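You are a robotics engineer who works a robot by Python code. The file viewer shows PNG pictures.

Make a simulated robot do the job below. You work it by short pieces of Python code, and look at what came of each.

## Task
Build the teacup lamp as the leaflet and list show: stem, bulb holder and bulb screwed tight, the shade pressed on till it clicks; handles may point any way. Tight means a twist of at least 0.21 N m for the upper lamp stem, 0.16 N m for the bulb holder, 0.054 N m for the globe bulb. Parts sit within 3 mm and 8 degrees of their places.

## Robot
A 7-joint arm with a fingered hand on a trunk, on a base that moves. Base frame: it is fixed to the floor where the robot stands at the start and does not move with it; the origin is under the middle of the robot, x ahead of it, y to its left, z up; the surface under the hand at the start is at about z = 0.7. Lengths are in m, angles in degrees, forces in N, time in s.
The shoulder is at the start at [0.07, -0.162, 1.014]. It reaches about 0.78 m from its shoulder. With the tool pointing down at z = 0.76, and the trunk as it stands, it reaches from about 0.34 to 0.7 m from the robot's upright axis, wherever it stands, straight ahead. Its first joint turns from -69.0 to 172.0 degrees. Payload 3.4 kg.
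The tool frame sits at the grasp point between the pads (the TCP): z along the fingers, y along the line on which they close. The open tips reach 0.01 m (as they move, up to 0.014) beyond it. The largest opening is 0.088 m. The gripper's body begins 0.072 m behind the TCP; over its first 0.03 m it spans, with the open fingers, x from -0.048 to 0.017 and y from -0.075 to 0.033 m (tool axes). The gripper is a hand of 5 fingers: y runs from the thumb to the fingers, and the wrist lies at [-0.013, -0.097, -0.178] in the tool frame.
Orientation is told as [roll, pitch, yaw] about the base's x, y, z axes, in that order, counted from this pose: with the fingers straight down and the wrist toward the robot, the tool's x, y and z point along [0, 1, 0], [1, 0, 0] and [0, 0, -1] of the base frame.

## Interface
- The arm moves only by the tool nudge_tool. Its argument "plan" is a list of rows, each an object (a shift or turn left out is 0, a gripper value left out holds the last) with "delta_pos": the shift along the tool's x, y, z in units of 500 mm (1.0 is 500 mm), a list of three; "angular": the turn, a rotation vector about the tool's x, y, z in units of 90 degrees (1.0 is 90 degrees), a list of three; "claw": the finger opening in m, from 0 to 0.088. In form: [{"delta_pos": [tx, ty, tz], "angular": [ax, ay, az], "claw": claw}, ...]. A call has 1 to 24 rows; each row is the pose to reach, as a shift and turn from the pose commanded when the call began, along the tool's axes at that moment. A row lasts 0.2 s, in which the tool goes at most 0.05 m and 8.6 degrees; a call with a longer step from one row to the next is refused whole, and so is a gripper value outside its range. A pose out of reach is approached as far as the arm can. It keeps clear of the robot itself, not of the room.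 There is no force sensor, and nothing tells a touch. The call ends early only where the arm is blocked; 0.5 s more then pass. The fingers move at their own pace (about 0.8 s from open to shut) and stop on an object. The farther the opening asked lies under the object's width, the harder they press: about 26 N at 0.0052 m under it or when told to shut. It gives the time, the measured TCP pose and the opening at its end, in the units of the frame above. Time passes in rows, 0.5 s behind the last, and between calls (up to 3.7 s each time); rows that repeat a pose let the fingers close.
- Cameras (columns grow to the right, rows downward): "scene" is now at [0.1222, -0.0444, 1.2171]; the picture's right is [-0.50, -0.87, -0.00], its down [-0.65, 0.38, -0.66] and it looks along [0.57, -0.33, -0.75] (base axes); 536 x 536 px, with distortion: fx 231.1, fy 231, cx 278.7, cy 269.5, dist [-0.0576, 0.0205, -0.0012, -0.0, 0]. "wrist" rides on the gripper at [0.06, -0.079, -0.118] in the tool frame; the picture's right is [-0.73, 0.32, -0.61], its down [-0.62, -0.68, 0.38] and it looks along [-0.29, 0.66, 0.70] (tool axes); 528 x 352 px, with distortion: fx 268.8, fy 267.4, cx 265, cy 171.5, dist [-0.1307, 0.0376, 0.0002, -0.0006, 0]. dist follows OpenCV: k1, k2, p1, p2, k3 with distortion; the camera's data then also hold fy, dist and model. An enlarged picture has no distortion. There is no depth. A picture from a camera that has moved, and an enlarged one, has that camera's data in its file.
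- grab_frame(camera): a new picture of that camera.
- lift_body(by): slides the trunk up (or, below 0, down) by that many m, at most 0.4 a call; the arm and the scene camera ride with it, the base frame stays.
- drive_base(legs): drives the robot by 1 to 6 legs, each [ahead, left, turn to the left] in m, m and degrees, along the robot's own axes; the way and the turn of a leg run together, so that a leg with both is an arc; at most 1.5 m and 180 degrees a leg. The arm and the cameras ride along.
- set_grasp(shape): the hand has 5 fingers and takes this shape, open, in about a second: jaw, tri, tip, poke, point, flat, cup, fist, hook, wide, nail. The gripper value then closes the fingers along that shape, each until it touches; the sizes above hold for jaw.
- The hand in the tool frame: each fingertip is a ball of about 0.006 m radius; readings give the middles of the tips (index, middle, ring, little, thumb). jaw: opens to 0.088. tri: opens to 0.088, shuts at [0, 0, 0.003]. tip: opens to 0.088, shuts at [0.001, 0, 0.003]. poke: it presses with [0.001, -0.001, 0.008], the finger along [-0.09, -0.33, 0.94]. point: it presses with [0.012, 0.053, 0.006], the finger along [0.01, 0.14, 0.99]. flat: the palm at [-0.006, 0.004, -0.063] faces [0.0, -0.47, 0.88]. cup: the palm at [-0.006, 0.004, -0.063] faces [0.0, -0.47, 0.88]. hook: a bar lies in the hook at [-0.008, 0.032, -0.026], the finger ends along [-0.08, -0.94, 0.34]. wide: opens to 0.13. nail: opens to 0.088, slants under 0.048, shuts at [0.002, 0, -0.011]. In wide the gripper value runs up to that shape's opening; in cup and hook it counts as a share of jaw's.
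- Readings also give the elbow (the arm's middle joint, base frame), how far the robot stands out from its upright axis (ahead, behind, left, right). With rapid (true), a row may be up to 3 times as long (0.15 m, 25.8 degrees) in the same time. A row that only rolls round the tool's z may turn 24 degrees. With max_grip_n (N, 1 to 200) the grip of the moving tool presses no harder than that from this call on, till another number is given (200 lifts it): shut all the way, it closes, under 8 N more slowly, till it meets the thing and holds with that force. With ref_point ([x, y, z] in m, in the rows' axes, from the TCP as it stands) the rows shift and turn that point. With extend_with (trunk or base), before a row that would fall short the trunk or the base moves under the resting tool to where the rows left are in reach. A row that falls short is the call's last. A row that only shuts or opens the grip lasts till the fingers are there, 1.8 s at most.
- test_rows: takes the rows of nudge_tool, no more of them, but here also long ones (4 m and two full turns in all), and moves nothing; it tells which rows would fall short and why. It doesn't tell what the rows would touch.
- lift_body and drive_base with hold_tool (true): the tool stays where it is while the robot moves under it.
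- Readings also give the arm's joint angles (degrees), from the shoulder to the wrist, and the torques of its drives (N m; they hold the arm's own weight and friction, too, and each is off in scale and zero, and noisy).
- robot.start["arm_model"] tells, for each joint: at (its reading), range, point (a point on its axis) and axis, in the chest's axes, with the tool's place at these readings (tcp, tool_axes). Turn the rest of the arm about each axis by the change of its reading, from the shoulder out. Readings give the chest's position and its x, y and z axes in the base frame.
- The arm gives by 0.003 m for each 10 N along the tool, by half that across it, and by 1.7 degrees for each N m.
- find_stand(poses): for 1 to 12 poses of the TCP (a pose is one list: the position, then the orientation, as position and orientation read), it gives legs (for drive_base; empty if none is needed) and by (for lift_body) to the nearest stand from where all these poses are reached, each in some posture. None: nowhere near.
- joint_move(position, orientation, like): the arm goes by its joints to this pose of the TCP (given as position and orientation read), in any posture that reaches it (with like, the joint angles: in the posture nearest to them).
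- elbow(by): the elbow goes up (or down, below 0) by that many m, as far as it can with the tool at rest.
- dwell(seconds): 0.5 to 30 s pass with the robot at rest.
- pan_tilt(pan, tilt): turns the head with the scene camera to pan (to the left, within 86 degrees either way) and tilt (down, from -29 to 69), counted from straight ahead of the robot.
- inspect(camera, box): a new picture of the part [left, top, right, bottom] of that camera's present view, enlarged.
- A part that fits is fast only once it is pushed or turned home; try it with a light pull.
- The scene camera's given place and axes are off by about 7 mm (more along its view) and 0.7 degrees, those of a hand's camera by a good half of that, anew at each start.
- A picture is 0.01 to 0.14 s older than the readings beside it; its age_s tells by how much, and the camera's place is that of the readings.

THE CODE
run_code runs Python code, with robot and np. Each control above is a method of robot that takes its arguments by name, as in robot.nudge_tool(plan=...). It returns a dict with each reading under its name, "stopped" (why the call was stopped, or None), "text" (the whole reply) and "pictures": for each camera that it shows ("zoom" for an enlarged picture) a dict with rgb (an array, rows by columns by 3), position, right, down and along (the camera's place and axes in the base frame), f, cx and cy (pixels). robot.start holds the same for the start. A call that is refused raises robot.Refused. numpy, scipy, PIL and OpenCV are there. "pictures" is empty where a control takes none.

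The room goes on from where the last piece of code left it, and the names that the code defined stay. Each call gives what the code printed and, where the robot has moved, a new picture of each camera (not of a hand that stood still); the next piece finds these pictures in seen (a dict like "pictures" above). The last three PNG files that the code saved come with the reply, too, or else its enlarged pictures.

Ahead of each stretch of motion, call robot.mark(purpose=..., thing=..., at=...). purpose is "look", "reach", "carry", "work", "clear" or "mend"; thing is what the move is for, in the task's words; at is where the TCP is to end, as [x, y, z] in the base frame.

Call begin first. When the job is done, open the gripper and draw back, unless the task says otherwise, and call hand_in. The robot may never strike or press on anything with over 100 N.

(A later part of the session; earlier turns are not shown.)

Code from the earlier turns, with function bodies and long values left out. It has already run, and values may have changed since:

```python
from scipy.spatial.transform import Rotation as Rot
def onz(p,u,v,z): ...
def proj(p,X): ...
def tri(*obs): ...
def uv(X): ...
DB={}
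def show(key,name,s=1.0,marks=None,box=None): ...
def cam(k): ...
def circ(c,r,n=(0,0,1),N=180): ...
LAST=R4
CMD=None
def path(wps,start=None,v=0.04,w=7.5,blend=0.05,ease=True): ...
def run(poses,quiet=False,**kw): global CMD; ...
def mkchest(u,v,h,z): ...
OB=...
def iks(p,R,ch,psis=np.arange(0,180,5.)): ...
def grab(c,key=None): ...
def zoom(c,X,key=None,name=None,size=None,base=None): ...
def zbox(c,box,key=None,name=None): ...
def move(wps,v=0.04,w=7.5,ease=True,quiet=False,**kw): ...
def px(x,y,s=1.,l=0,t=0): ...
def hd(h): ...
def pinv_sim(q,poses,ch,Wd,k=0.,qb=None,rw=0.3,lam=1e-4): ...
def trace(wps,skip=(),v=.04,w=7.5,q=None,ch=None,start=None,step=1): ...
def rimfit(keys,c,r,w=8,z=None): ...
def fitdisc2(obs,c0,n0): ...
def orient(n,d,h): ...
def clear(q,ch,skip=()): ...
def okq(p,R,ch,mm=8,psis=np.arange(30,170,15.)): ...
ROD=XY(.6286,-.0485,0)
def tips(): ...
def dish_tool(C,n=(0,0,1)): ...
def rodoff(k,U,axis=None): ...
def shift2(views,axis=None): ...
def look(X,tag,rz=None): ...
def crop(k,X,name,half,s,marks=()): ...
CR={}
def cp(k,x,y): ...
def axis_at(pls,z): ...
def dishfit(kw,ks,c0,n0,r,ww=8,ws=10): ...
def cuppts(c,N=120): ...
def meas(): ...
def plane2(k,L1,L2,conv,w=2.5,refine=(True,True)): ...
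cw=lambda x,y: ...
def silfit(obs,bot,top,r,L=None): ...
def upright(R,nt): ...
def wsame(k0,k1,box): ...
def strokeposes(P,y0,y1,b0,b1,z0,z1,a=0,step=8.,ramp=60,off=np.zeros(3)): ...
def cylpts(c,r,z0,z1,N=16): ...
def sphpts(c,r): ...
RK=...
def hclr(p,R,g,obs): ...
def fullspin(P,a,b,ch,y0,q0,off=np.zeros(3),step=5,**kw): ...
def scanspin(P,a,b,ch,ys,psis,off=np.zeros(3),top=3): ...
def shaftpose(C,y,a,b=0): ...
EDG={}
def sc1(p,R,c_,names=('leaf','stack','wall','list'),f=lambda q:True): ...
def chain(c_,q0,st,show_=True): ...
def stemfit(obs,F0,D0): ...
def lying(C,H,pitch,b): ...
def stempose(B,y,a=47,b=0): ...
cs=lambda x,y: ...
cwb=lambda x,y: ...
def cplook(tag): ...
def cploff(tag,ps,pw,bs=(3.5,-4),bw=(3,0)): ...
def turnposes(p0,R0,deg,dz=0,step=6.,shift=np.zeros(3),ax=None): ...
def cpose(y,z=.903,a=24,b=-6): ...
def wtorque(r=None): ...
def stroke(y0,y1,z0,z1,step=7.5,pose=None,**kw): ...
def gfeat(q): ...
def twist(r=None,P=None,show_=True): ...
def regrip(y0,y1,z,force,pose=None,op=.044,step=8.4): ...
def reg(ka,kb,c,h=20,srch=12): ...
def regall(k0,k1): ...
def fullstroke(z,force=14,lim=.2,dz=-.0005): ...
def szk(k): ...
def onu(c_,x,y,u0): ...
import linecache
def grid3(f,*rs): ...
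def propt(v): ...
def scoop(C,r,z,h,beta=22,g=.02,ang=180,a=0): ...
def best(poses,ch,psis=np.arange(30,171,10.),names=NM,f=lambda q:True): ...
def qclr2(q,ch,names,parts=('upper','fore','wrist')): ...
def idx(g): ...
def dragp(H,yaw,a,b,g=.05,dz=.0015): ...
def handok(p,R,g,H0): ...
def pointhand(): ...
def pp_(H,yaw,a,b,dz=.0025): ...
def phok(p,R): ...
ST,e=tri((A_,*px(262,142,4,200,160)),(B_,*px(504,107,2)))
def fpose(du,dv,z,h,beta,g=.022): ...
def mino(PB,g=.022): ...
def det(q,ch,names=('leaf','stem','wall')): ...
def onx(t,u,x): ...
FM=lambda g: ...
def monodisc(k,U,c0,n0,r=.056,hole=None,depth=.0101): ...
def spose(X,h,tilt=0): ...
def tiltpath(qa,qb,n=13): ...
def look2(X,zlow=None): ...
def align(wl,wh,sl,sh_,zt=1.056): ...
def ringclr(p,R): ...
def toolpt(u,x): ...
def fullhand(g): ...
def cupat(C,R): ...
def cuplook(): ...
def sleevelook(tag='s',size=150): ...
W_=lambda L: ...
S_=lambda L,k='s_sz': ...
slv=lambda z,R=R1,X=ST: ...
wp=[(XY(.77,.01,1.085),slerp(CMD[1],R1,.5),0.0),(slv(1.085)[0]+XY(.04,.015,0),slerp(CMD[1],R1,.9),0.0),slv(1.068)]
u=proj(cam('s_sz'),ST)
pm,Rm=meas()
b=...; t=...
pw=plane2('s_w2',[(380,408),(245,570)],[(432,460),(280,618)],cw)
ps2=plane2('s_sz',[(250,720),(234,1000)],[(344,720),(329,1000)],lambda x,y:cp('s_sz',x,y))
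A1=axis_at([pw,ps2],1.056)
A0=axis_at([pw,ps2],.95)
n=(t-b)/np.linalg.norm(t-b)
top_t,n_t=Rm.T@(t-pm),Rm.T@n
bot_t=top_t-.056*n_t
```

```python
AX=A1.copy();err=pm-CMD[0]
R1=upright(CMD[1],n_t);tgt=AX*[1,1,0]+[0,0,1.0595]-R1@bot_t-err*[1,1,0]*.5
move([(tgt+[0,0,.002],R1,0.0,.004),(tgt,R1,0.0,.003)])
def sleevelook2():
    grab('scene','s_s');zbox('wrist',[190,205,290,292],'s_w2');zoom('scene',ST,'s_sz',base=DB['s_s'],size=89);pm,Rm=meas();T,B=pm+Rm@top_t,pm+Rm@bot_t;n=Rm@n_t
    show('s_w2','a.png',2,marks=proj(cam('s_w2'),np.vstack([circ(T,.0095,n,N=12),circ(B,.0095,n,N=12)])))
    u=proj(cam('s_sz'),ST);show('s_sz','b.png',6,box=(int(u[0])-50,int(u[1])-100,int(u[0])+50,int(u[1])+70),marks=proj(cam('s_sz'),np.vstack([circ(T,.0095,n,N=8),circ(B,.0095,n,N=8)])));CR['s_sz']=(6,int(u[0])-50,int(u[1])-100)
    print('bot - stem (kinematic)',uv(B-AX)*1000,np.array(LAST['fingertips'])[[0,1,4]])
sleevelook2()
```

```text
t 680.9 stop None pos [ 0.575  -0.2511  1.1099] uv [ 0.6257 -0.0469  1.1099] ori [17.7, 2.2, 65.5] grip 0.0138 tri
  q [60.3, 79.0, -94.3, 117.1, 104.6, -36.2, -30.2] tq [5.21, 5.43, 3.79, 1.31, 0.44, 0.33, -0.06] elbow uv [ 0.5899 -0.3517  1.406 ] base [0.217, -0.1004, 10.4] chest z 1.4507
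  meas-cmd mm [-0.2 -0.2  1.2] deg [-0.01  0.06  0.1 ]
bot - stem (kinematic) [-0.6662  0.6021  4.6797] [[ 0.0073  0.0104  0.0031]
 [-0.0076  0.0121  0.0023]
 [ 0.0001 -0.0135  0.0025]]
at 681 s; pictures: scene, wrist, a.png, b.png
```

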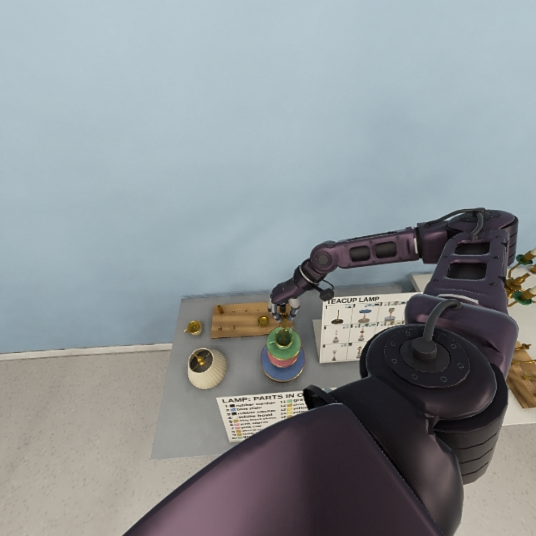

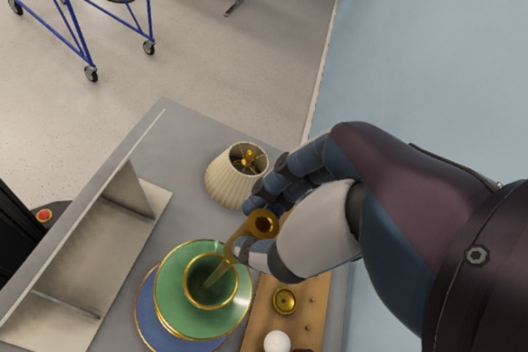

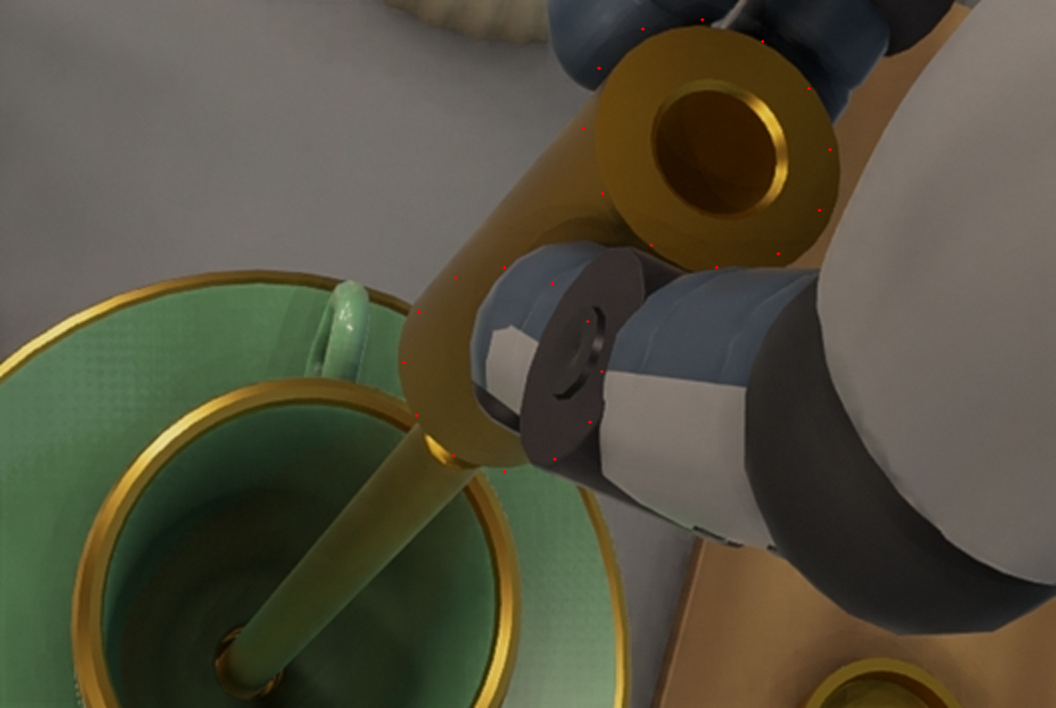

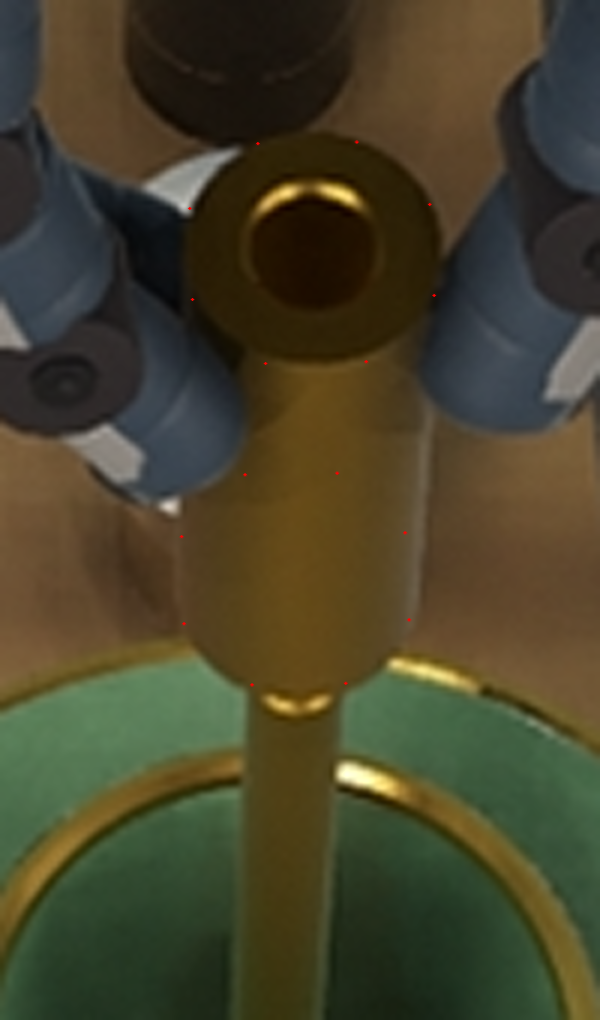

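```python
def refit(ws,wb,wt,ss,sb,st,wl,sl):
    global top_t,n_t,bot_t
    pm,Rm=meas();EDG.clear()
    b,t=silfit([('s_w2',W_(ws),W_(wb),W_(wt)),('s_sz',S_(ss),S_(sb),S_(st))],pm+Rm@bot_t,pm+Rm@top_t,.0095,.056)
    pw=plane2('s_w2',*wl,cw);ps2=plane2('s_sz',*sl,lambda x,y:cp('s_sz',x,y));A=axis_at([pw,ps2],1.056);n=(t-b)/np.linalg.norm(t-b)
    top_t,n_t=Rm.T@(t-pm),Rm.T@n;bot_t=top_t-.056*n_t;print('stem',uv(A),'bottom - stem mm',uv(b-A)*1000,n_t);return b,A
b,A=refit([(575,118),(500,208),(430,292)],[(400,350),(403,390),(420,428),(455,458),(495,467)],[(595,133),(612,70),(657,34),(710,26),(770,44),(821,98),(840,168),(823,228),(775,264),(705,269),(645,241),(608,188)],
 [(177,530),(175,590),(431,440),(422,580),(426,520)],[(188,635),(228,680),(295,697),(360,680),(405,635)],[(185,245),(220,165),(315,130),(405,163),(441,243),(403,330),(313,364),(224,330)],
 ([(405,443),(255,620)],[(455,495),(300,655)]),([(248,730),(232,1000)],[(341,730),(326,1000)]))
d=(A-b)*[1,1,0];assert np.linalg.norm(d)<.002
move([(CMD[0]+d+[0,0,-.002],CMD[1],0.0,.003),(CMD[0]+d+[0,0,-.014],CMD[1],0.0,.004)])
sleevelook2()
```

```text
bot [ 0.6278 -0.0481  1.0606] top [ 0.629  -0.048   1.1165] L 0.0560 tilt deg [1.3 0. ] rms 0.15
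stem [ 0.6293 -0.0482  1.056 ] bottom - stem mm [-1.5833  0.177   4.5621] [ 0.2824 -0.0358 -0.9586]
t 682.4 stop None pos [ 0.5749 -0.2512  1.0953] uv [ 0.6256 -0.0471  1.0953] ori [17.7, 2.2, 65.5] grip 0.0139 tri
  q [58.7, 77.7, -94.7, 115.2, 105.0, -34.7, -31.9] tq [5.3, 4.6, 3.71, 1.16, 0.41, 0.32, -0.02] elbow uv [ 0.592  -0.3458  1.3981] base [0.217, -0.1004, 10.4] chest z 1.4507
  meas-cmd mm [-1.7  0.4  0.6] deg [-0.01  0.06  0.1 ]
bot - stem (kinematic) [ -1.1239   0.3265 -10.042 ] [[ 0.0073  0.0104  0.0031]
 [-0.0076  0.0121  0.0023]
 [ 0.0001 -0.0135  0.0025]]
at 682 s; pictures: scene, wrist, a.png, b.png
```

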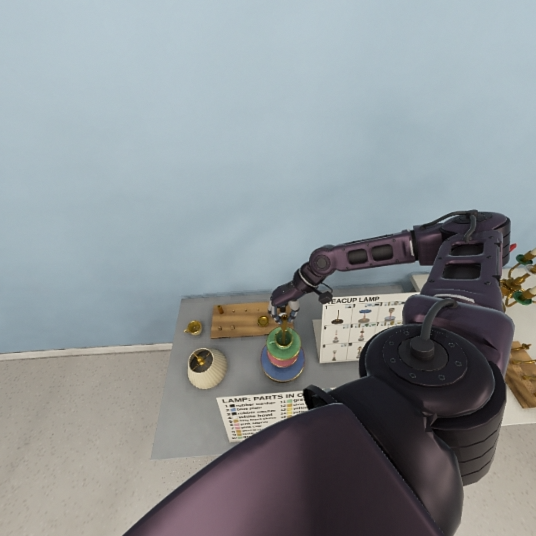

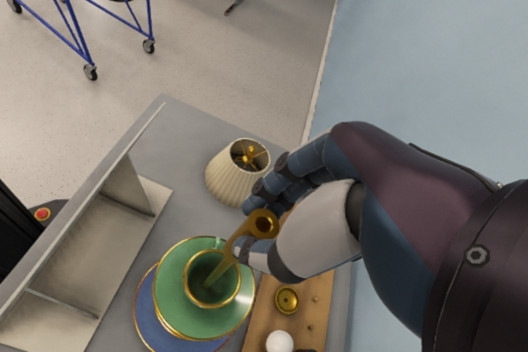

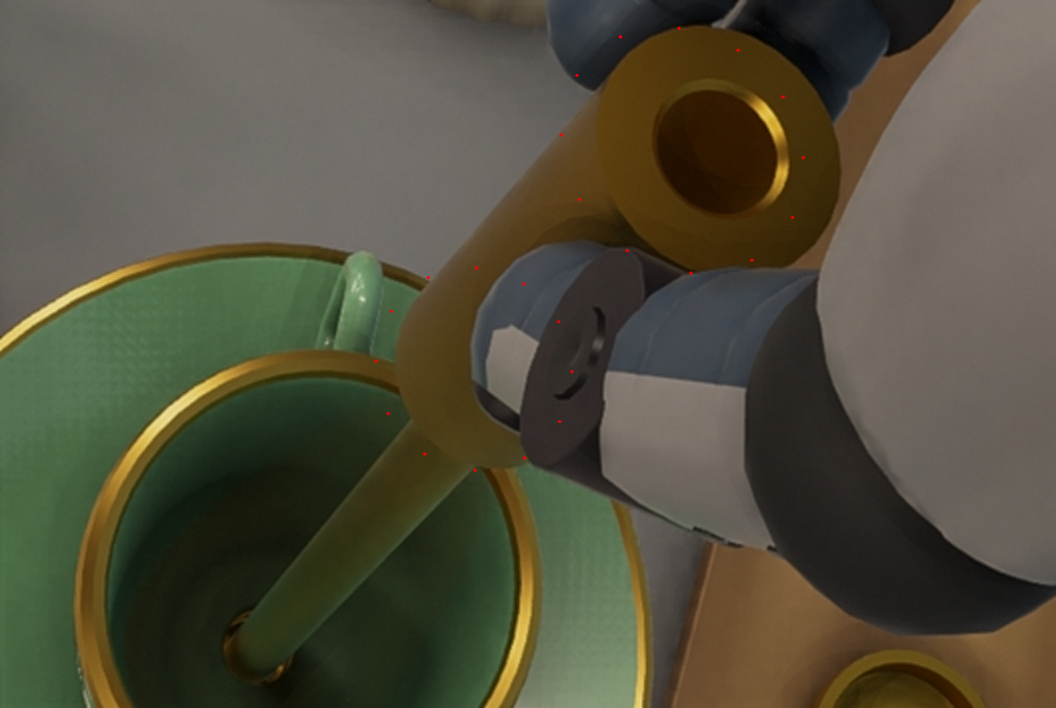

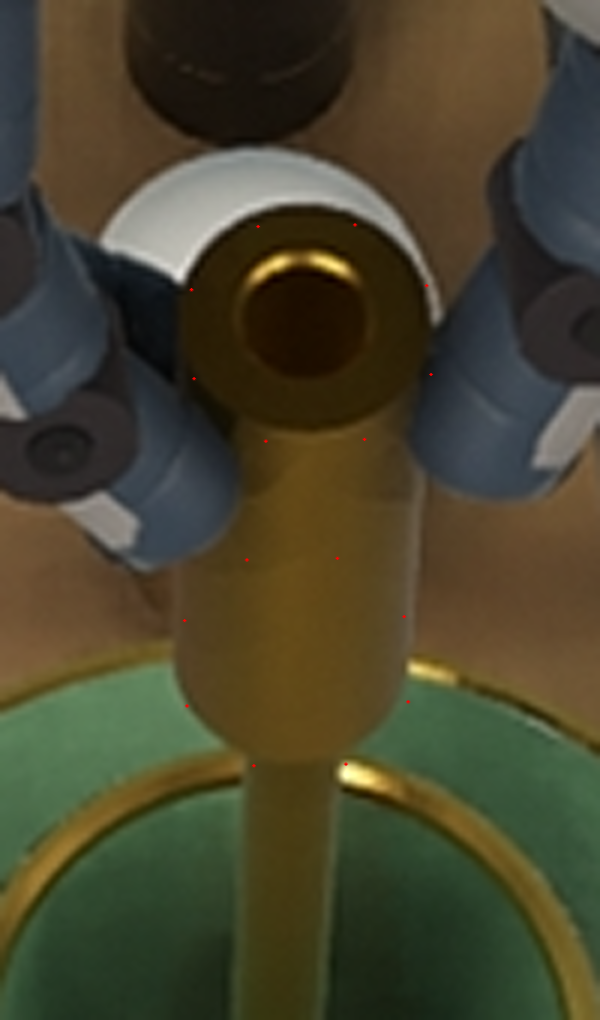

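```python
G_=np.array([-.001,-.001,.003]);P0g=CMD[0]+CMD[1]@G_;R1=CMD[1];pm,Rm=meas();zb=(pm+Rm@bot_t)[2];print('bottom z',zb)
Rt=lambda d:R1@Rot.from_euler('y',d,degrees=True).as_matrix()
dz=.9145+.006-zb
wd=[(P0g+[0,0,-.035]-R1@G_,R1,0.0,.018),(P0g+[0,0,-.085]-Rt(9)@G_,Rt(9),0.0,.018),(P0g+[0,0,dz+.012]-Rt(10)@G_,Rt(10),0.0,.018),(P0g+[0,0,dz]-Rt(10)@G_,Rt(10),0.0,.008)]
CPg=cuppts(ROD+[0,0,.959])
for p,R,*_ in path(wd): print(round(p[2],3),{k:round(v,4) for k,v in hclr(p,R,.015,{'stem':OB['stem'][OB['stem'][:,2]>p[2]+.02],'cup':CPg}).items() if k in('stem','cup')} if p[2]<1.03 else '')
print('open',hclr(*wd[-1][:2],.027,{'cup':CPg}));Q=trace(wd,skip=('stem','lamp','stack','gcup'),step=4)
```

```text
bottom z 1.045958035426825
1.09 
1.077 
1.06 
1.042 
1.024 {'stem': 0.0084, 'cup': 0.0535}
1.007 {'stem': 0.0096, 'cup': 0.0363}
0.99 {'stem': 0.0103, 'cup': 0.0207}
0.978 {'stem': 0.0096, 'cup': 0.0094}
0.971 {'stem': 0.0101, 'cup': 0.0037}
0.969 {'stem': 0.0091, 'cup': 0.0017}
open {'cup': -0.0007948769973905407, 'wall': 0.22021580549434985, 'floor': 0.24661700905230455}
[ 0.627 -0.047  1.077] [ 56.  76. -96. 112. 106. -32. -35.] [(0.121, 'gsau', 'held'), (0.158, 'pcup', 'held')]
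[ 0.628 -0.047  1.007] [ 46.  65. -92.  92. 127. -36. -56.] [(0.055, 'gsau', 'held'), (0.089, 'pcup', 'held')]
[ 0.628 -0.047  0.969] [ 41.  60. -90.  83. 132. -38. -64.] [(0.027, 'gsau', 'held'), (0.052, 'pcup', 'held')]
at 682 s; pictures: none, as the robot has not moved
```

```python
wd[-1]=(wd[-1][0]+[0,0,.002],*wd[-1][1:])
move(wd);print(np.array(LAST['fingertips'])[[0,1,4]])
look(ROD+[0,0,.97],'s');zoom('wrist',ROD+[0,0,.97],'s_wz',base=DB['s_w'],size=200);show('s_wz','a.png',1.5);show('s_sz','b.png',1.5)
```

```text
t 684.9 stop None pos [ 0.5775 -0.2513  0.9704] uv [ 0.6281 -0.0463  0.9704] ori [27.7, 2.2, 65.7] grip 0.0129 tri
  q [42.4, 60.2, -91.7, 83.8, 131.6, -37.3, -63.4] tq [7.96, 6.65, 3.54, 1.23, 0.28, 0.28, -0.02] elbow uv [ 0.6108 -0.2921  1.318 ] base [0.217, -0.1004, 10.4] chest z 1.4507
  meas-cmd mm [ 0.4  0.6 -0.8] deg [-0.01  0.06  0.3 ]
[[ 0.0073  0.0104  0.0031]
 [-0.008   0.0104  0.0015]
 [-0.0006 -0.0147  0.0019]]
at 685 s; pictures: scene, wrist, a.png, b.png
```

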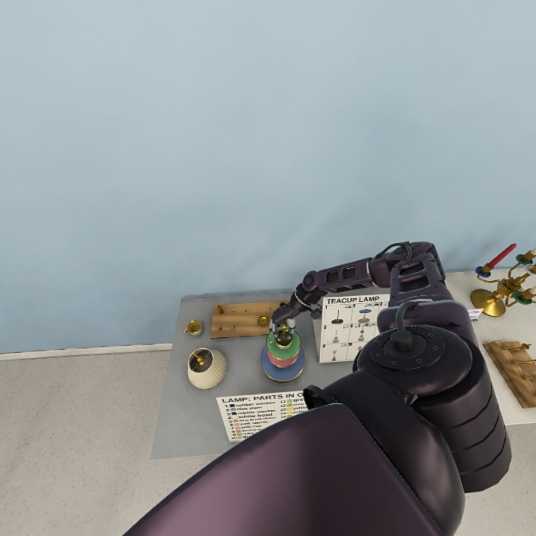

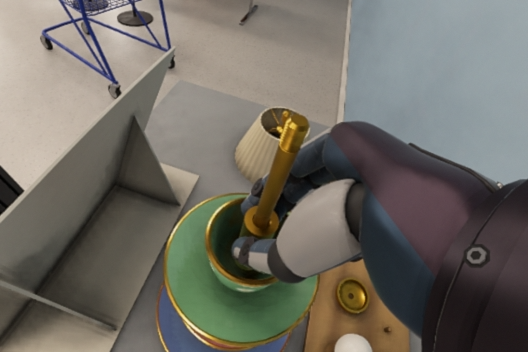

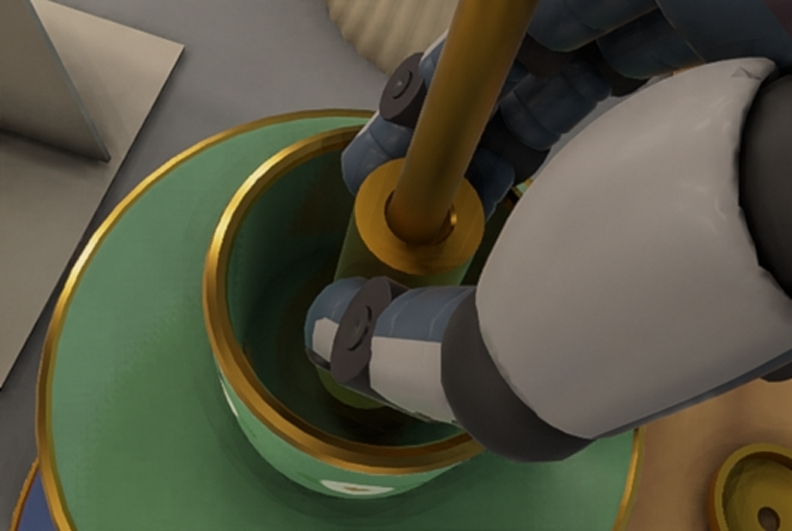

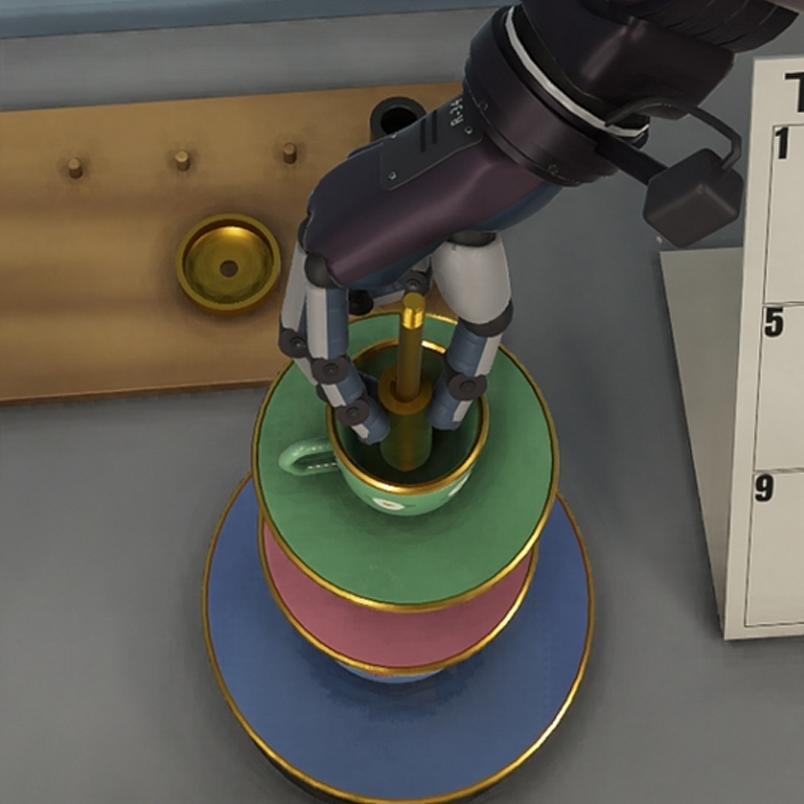

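```python
HELD=None;R_=CMD[1];xh=hd(175)
wr=[(CMD[0]+[0,0,.018]-.002*xh,R_,.025,.012),(CMD[0]+[0,0,.035]-.02*xh,R_,.045,.02),(CMD[0]+[0,0,.07]-.055*xh-.01*hd(85),R_,.05,.03)]
robot.mark(purpose='clear',thing='short brass sleeve',at=[float(x) for x in wr[-1][0]])
run([(CMD[0],R_,.025)],max_grip_n=200,quiet=True)
move(wr)
look(ROD+[0,0,.97],'s');zoom('wrist',ROD+[0,0,.97],'s_wz',base=DB['s_w'],size=170);show('s_wz','a.png',2,marks=proj(cam('s_wz'),circ(ROD+[0,0,.9705],.0095,N=12)));show('s_sz','b.png',1.5,marks=proj(cam('s_sz'),circ(ROD+[0,0,.9705],.0095,N=8)))
OB.pop('sl',None);RK.pop('sl',None)
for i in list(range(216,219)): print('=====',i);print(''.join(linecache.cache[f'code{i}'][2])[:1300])
```

```text
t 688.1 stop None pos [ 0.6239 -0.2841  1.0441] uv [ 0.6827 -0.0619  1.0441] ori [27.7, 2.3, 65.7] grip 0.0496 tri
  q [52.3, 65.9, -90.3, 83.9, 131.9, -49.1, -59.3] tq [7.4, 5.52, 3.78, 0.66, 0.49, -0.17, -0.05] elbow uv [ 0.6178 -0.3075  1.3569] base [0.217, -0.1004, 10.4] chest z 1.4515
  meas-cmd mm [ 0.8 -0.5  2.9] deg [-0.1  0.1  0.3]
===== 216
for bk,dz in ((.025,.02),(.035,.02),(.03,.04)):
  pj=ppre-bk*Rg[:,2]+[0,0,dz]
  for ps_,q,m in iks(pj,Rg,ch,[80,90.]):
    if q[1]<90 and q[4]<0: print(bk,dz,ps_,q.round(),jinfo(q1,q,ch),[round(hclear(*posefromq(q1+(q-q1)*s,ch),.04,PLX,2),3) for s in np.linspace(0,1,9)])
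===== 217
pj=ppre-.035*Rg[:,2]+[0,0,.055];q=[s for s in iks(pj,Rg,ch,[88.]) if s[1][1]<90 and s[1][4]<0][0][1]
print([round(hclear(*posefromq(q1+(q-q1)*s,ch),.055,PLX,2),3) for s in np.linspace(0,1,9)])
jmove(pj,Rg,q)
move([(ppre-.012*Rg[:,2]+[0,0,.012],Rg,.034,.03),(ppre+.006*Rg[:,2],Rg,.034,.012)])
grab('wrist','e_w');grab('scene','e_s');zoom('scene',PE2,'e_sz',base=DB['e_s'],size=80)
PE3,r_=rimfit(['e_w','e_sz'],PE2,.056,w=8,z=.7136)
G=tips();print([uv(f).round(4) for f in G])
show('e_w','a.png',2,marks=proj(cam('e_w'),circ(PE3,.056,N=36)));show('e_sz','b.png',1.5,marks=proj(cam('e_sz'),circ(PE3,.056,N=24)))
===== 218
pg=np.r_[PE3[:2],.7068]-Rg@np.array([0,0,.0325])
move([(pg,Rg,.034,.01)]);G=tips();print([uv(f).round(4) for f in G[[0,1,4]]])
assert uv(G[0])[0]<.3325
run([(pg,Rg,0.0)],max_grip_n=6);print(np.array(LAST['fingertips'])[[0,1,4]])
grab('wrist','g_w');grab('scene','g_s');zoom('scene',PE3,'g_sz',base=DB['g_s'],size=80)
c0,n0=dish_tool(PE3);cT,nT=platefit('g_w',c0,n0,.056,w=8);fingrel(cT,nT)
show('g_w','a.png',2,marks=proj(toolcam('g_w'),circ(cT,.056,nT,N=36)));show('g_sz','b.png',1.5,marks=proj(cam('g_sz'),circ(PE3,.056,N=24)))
at 688 s; pictures: scene, wrist, a.png, b.png
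```

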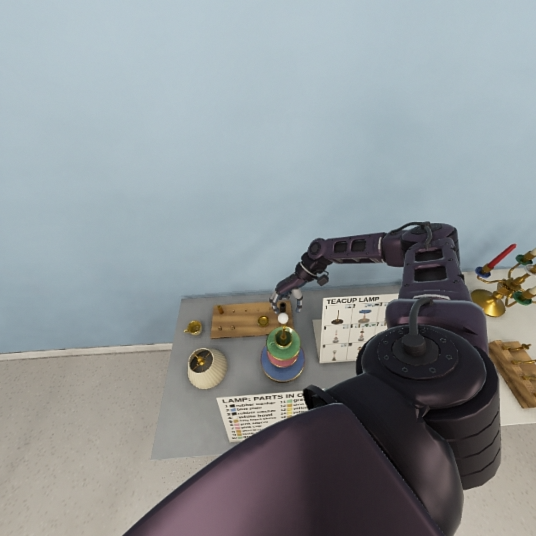

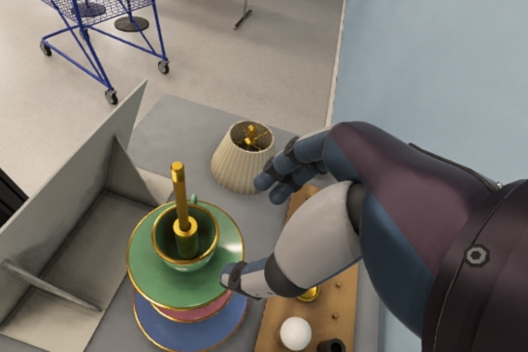

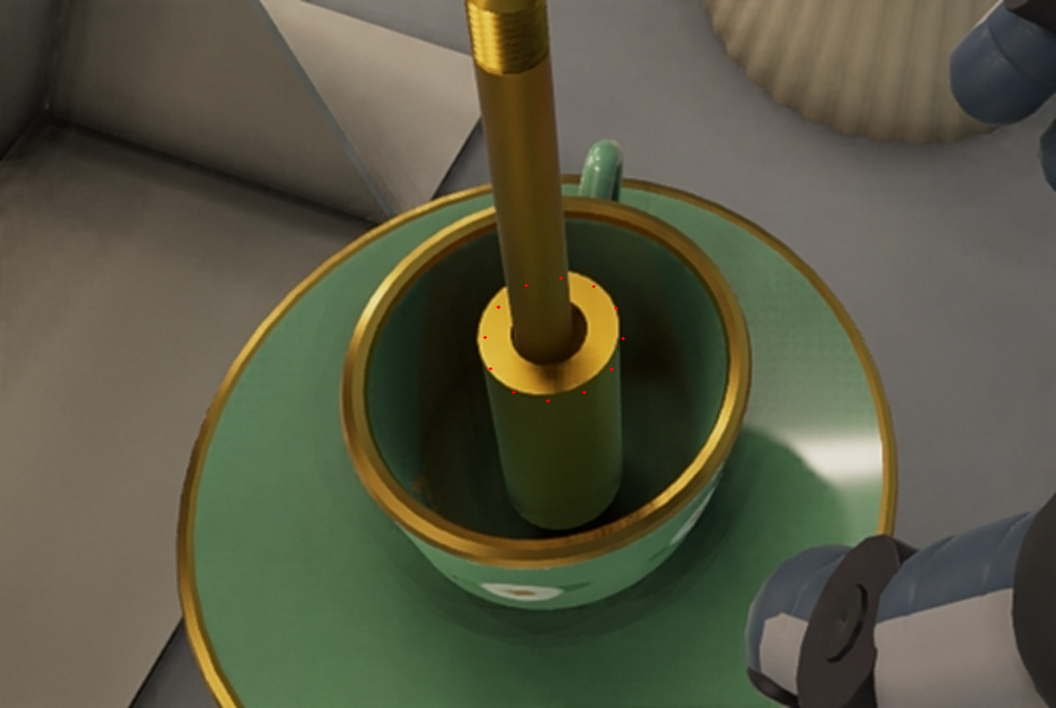

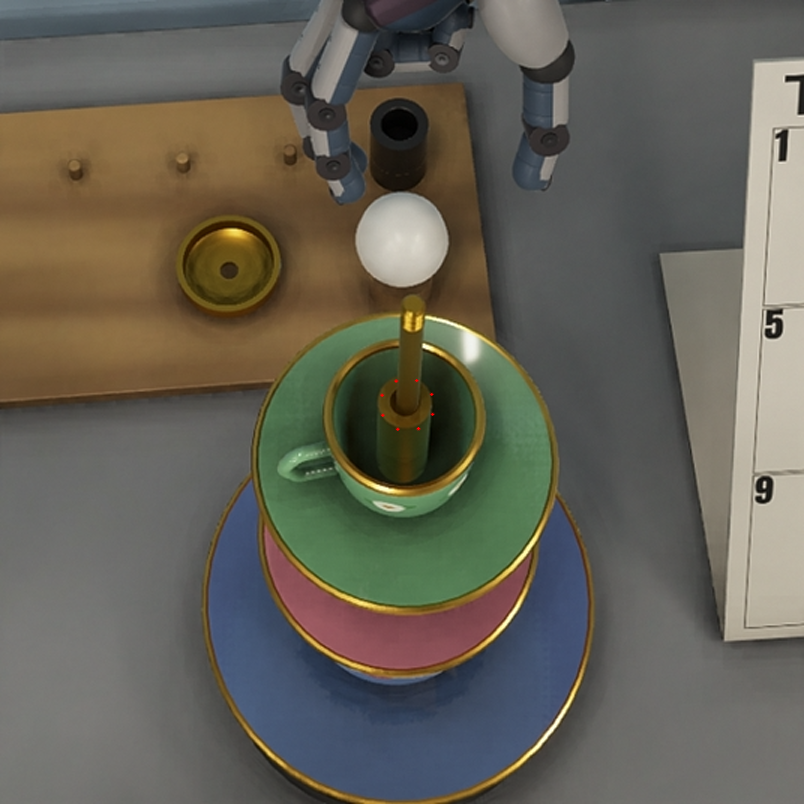

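```python
import time
import inspect as I_
import linecache
keys=[k for k in linecache.cache if k.startswith('code')]
keys.sort(key=lambda k:int(''.join(c for c in k if c.isdigit()) or 0))
print(len(keys),keys[-3:])
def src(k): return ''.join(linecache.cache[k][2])
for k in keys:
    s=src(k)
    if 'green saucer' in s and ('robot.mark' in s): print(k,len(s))
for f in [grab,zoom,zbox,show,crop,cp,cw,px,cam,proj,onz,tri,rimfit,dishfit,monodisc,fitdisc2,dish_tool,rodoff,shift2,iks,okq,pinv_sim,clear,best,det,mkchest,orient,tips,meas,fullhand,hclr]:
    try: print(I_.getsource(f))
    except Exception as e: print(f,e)
```

```text
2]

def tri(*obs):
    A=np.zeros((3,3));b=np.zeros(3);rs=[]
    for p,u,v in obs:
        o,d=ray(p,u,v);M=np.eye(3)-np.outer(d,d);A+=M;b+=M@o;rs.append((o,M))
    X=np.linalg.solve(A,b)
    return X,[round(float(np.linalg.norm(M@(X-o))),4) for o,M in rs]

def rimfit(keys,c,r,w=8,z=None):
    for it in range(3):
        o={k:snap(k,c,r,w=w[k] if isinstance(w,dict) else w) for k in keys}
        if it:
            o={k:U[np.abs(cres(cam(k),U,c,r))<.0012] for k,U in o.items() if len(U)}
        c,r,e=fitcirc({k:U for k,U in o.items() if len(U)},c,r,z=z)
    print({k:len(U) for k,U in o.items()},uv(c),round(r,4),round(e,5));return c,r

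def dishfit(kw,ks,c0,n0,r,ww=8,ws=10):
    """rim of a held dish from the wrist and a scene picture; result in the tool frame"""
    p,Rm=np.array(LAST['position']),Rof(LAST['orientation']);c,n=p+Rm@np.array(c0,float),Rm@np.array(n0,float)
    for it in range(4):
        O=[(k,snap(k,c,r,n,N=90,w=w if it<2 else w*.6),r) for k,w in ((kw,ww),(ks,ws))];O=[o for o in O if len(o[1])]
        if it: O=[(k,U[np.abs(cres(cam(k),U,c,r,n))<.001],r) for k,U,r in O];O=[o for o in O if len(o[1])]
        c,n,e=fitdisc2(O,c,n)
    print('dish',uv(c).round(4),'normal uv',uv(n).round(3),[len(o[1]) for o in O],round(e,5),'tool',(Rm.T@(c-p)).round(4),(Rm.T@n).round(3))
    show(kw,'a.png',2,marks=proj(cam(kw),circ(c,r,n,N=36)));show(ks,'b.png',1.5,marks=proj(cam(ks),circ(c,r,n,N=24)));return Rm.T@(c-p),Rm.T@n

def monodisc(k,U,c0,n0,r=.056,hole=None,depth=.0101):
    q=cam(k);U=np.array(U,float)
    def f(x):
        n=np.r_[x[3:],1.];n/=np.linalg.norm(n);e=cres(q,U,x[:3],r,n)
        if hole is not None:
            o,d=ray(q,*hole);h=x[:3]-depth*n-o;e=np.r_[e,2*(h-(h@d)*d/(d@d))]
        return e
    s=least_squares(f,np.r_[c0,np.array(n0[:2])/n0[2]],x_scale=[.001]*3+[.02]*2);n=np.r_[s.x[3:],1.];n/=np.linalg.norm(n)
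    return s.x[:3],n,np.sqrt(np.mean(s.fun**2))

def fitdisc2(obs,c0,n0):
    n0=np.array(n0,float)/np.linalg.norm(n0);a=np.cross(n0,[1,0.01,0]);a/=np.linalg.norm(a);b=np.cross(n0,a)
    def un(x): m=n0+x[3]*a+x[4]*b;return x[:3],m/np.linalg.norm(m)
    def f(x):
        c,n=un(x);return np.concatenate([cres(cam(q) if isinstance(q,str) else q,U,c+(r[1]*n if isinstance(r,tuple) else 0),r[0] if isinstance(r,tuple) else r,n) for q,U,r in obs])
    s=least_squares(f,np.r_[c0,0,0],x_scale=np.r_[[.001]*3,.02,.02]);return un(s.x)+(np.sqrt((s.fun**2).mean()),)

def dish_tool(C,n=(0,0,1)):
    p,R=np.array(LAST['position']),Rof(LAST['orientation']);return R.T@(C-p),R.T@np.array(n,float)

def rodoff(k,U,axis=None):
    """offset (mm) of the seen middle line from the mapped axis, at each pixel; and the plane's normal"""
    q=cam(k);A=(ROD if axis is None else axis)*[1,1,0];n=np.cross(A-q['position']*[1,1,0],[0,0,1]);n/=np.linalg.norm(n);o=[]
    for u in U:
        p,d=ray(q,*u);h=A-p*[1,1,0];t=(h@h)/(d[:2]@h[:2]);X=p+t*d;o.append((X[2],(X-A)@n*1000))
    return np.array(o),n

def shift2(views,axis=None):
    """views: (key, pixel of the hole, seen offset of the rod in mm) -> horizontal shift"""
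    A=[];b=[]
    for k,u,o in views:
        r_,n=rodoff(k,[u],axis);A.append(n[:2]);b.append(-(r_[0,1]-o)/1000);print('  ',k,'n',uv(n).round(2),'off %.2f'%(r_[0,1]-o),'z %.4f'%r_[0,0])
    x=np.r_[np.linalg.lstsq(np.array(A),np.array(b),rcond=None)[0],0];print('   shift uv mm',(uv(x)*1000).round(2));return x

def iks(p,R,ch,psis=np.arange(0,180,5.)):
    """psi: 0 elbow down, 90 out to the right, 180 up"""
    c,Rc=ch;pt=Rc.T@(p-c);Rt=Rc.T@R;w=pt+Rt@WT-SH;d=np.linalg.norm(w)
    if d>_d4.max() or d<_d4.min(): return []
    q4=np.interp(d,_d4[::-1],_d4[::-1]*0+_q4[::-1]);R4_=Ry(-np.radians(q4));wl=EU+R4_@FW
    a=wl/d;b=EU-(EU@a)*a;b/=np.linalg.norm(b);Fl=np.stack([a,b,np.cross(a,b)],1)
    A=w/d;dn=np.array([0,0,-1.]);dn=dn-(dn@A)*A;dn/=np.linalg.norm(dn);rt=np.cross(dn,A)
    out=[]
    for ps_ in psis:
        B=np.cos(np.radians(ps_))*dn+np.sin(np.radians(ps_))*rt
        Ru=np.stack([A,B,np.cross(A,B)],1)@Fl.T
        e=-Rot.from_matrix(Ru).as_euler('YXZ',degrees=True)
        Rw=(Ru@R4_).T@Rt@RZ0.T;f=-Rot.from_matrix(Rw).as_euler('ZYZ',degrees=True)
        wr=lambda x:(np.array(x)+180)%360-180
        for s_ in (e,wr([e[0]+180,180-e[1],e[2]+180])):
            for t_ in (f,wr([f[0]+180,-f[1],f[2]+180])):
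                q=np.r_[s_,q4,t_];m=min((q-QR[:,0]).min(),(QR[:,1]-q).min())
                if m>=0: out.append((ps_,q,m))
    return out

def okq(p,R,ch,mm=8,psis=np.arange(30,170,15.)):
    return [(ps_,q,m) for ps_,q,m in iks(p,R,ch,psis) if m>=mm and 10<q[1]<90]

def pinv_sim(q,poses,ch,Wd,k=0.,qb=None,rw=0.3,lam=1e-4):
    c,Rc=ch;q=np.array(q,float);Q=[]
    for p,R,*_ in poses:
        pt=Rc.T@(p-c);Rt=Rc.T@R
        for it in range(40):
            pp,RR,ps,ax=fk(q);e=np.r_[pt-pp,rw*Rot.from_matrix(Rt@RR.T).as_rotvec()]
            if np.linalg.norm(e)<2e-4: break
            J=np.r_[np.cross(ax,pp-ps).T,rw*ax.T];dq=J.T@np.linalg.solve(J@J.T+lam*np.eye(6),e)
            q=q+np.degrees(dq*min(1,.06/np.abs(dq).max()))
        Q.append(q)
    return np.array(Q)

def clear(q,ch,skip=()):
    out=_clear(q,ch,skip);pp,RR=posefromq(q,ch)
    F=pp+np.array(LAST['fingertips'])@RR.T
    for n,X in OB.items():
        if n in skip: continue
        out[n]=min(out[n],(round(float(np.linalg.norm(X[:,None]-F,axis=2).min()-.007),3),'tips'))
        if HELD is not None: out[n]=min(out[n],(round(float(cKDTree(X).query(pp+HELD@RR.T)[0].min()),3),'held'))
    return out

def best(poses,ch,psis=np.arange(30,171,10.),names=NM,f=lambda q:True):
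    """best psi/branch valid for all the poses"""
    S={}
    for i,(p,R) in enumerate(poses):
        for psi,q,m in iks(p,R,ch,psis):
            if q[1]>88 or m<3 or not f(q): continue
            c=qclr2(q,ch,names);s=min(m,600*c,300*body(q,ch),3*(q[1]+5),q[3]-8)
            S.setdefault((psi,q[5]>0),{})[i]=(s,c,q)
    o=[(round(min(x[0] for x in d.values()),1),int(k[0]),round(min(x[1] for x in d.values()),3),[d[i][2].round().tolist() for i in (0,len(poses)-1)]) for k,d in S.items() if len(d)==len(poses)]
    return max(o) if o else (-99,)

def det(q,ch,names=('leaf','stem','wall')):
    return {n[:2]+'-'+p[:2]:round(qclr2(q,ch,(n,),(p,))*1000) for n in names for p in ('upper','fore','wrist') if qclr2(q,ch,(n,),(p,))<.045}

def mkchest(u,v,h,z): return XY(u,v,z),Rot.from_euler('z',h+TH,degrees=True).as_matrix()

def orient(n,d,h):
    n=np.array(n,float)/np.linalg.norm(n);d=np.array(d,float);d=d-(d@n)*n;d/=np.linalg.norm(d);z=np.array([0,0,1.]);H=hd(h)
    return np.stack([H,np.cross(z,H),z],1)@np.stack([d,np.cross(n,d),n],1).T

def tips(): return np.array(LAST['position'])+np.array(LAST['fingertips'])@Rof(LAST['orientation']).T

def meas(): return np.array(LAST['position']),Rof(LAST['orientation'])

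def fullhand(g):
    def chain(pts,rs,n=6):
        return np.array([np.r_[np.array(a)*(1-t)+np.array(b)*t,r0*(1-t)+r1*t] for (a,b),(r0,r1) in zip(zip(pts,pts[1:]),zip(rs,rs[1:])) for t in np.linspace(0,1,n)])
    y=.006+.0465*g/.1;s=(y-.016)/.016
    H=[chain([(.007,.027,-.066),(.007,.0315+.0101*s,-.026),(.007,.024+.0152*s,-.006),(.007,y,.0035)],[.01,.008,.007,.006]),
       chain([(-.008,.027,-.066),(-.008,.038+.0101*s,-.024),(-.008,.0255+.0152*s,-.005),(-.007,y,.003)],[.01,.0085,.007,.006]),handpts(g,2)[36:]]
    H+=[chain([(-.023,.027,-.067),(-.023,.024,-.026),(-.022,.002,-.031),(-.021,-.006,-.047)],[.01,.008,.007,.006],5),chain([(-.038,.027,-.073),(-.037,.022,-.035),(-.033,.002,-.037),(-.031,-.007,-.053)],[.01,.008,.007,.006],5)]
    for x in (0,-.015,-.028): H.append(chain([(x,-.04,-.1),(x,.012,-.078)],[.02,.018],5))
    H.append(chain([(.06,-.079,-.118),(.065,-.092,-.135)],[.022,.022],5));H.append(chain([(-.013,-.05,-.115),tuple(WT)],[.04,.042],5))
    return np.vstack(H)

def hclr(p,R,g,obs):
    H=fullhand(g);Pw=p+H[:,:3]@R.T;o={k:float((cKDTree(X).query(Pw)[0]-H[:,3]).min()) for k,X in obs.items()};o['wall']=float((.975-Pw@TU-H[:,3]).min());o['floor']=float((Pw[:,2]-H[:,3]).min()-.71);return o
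at 688 s; pictures: none, as the robot has not moved
```

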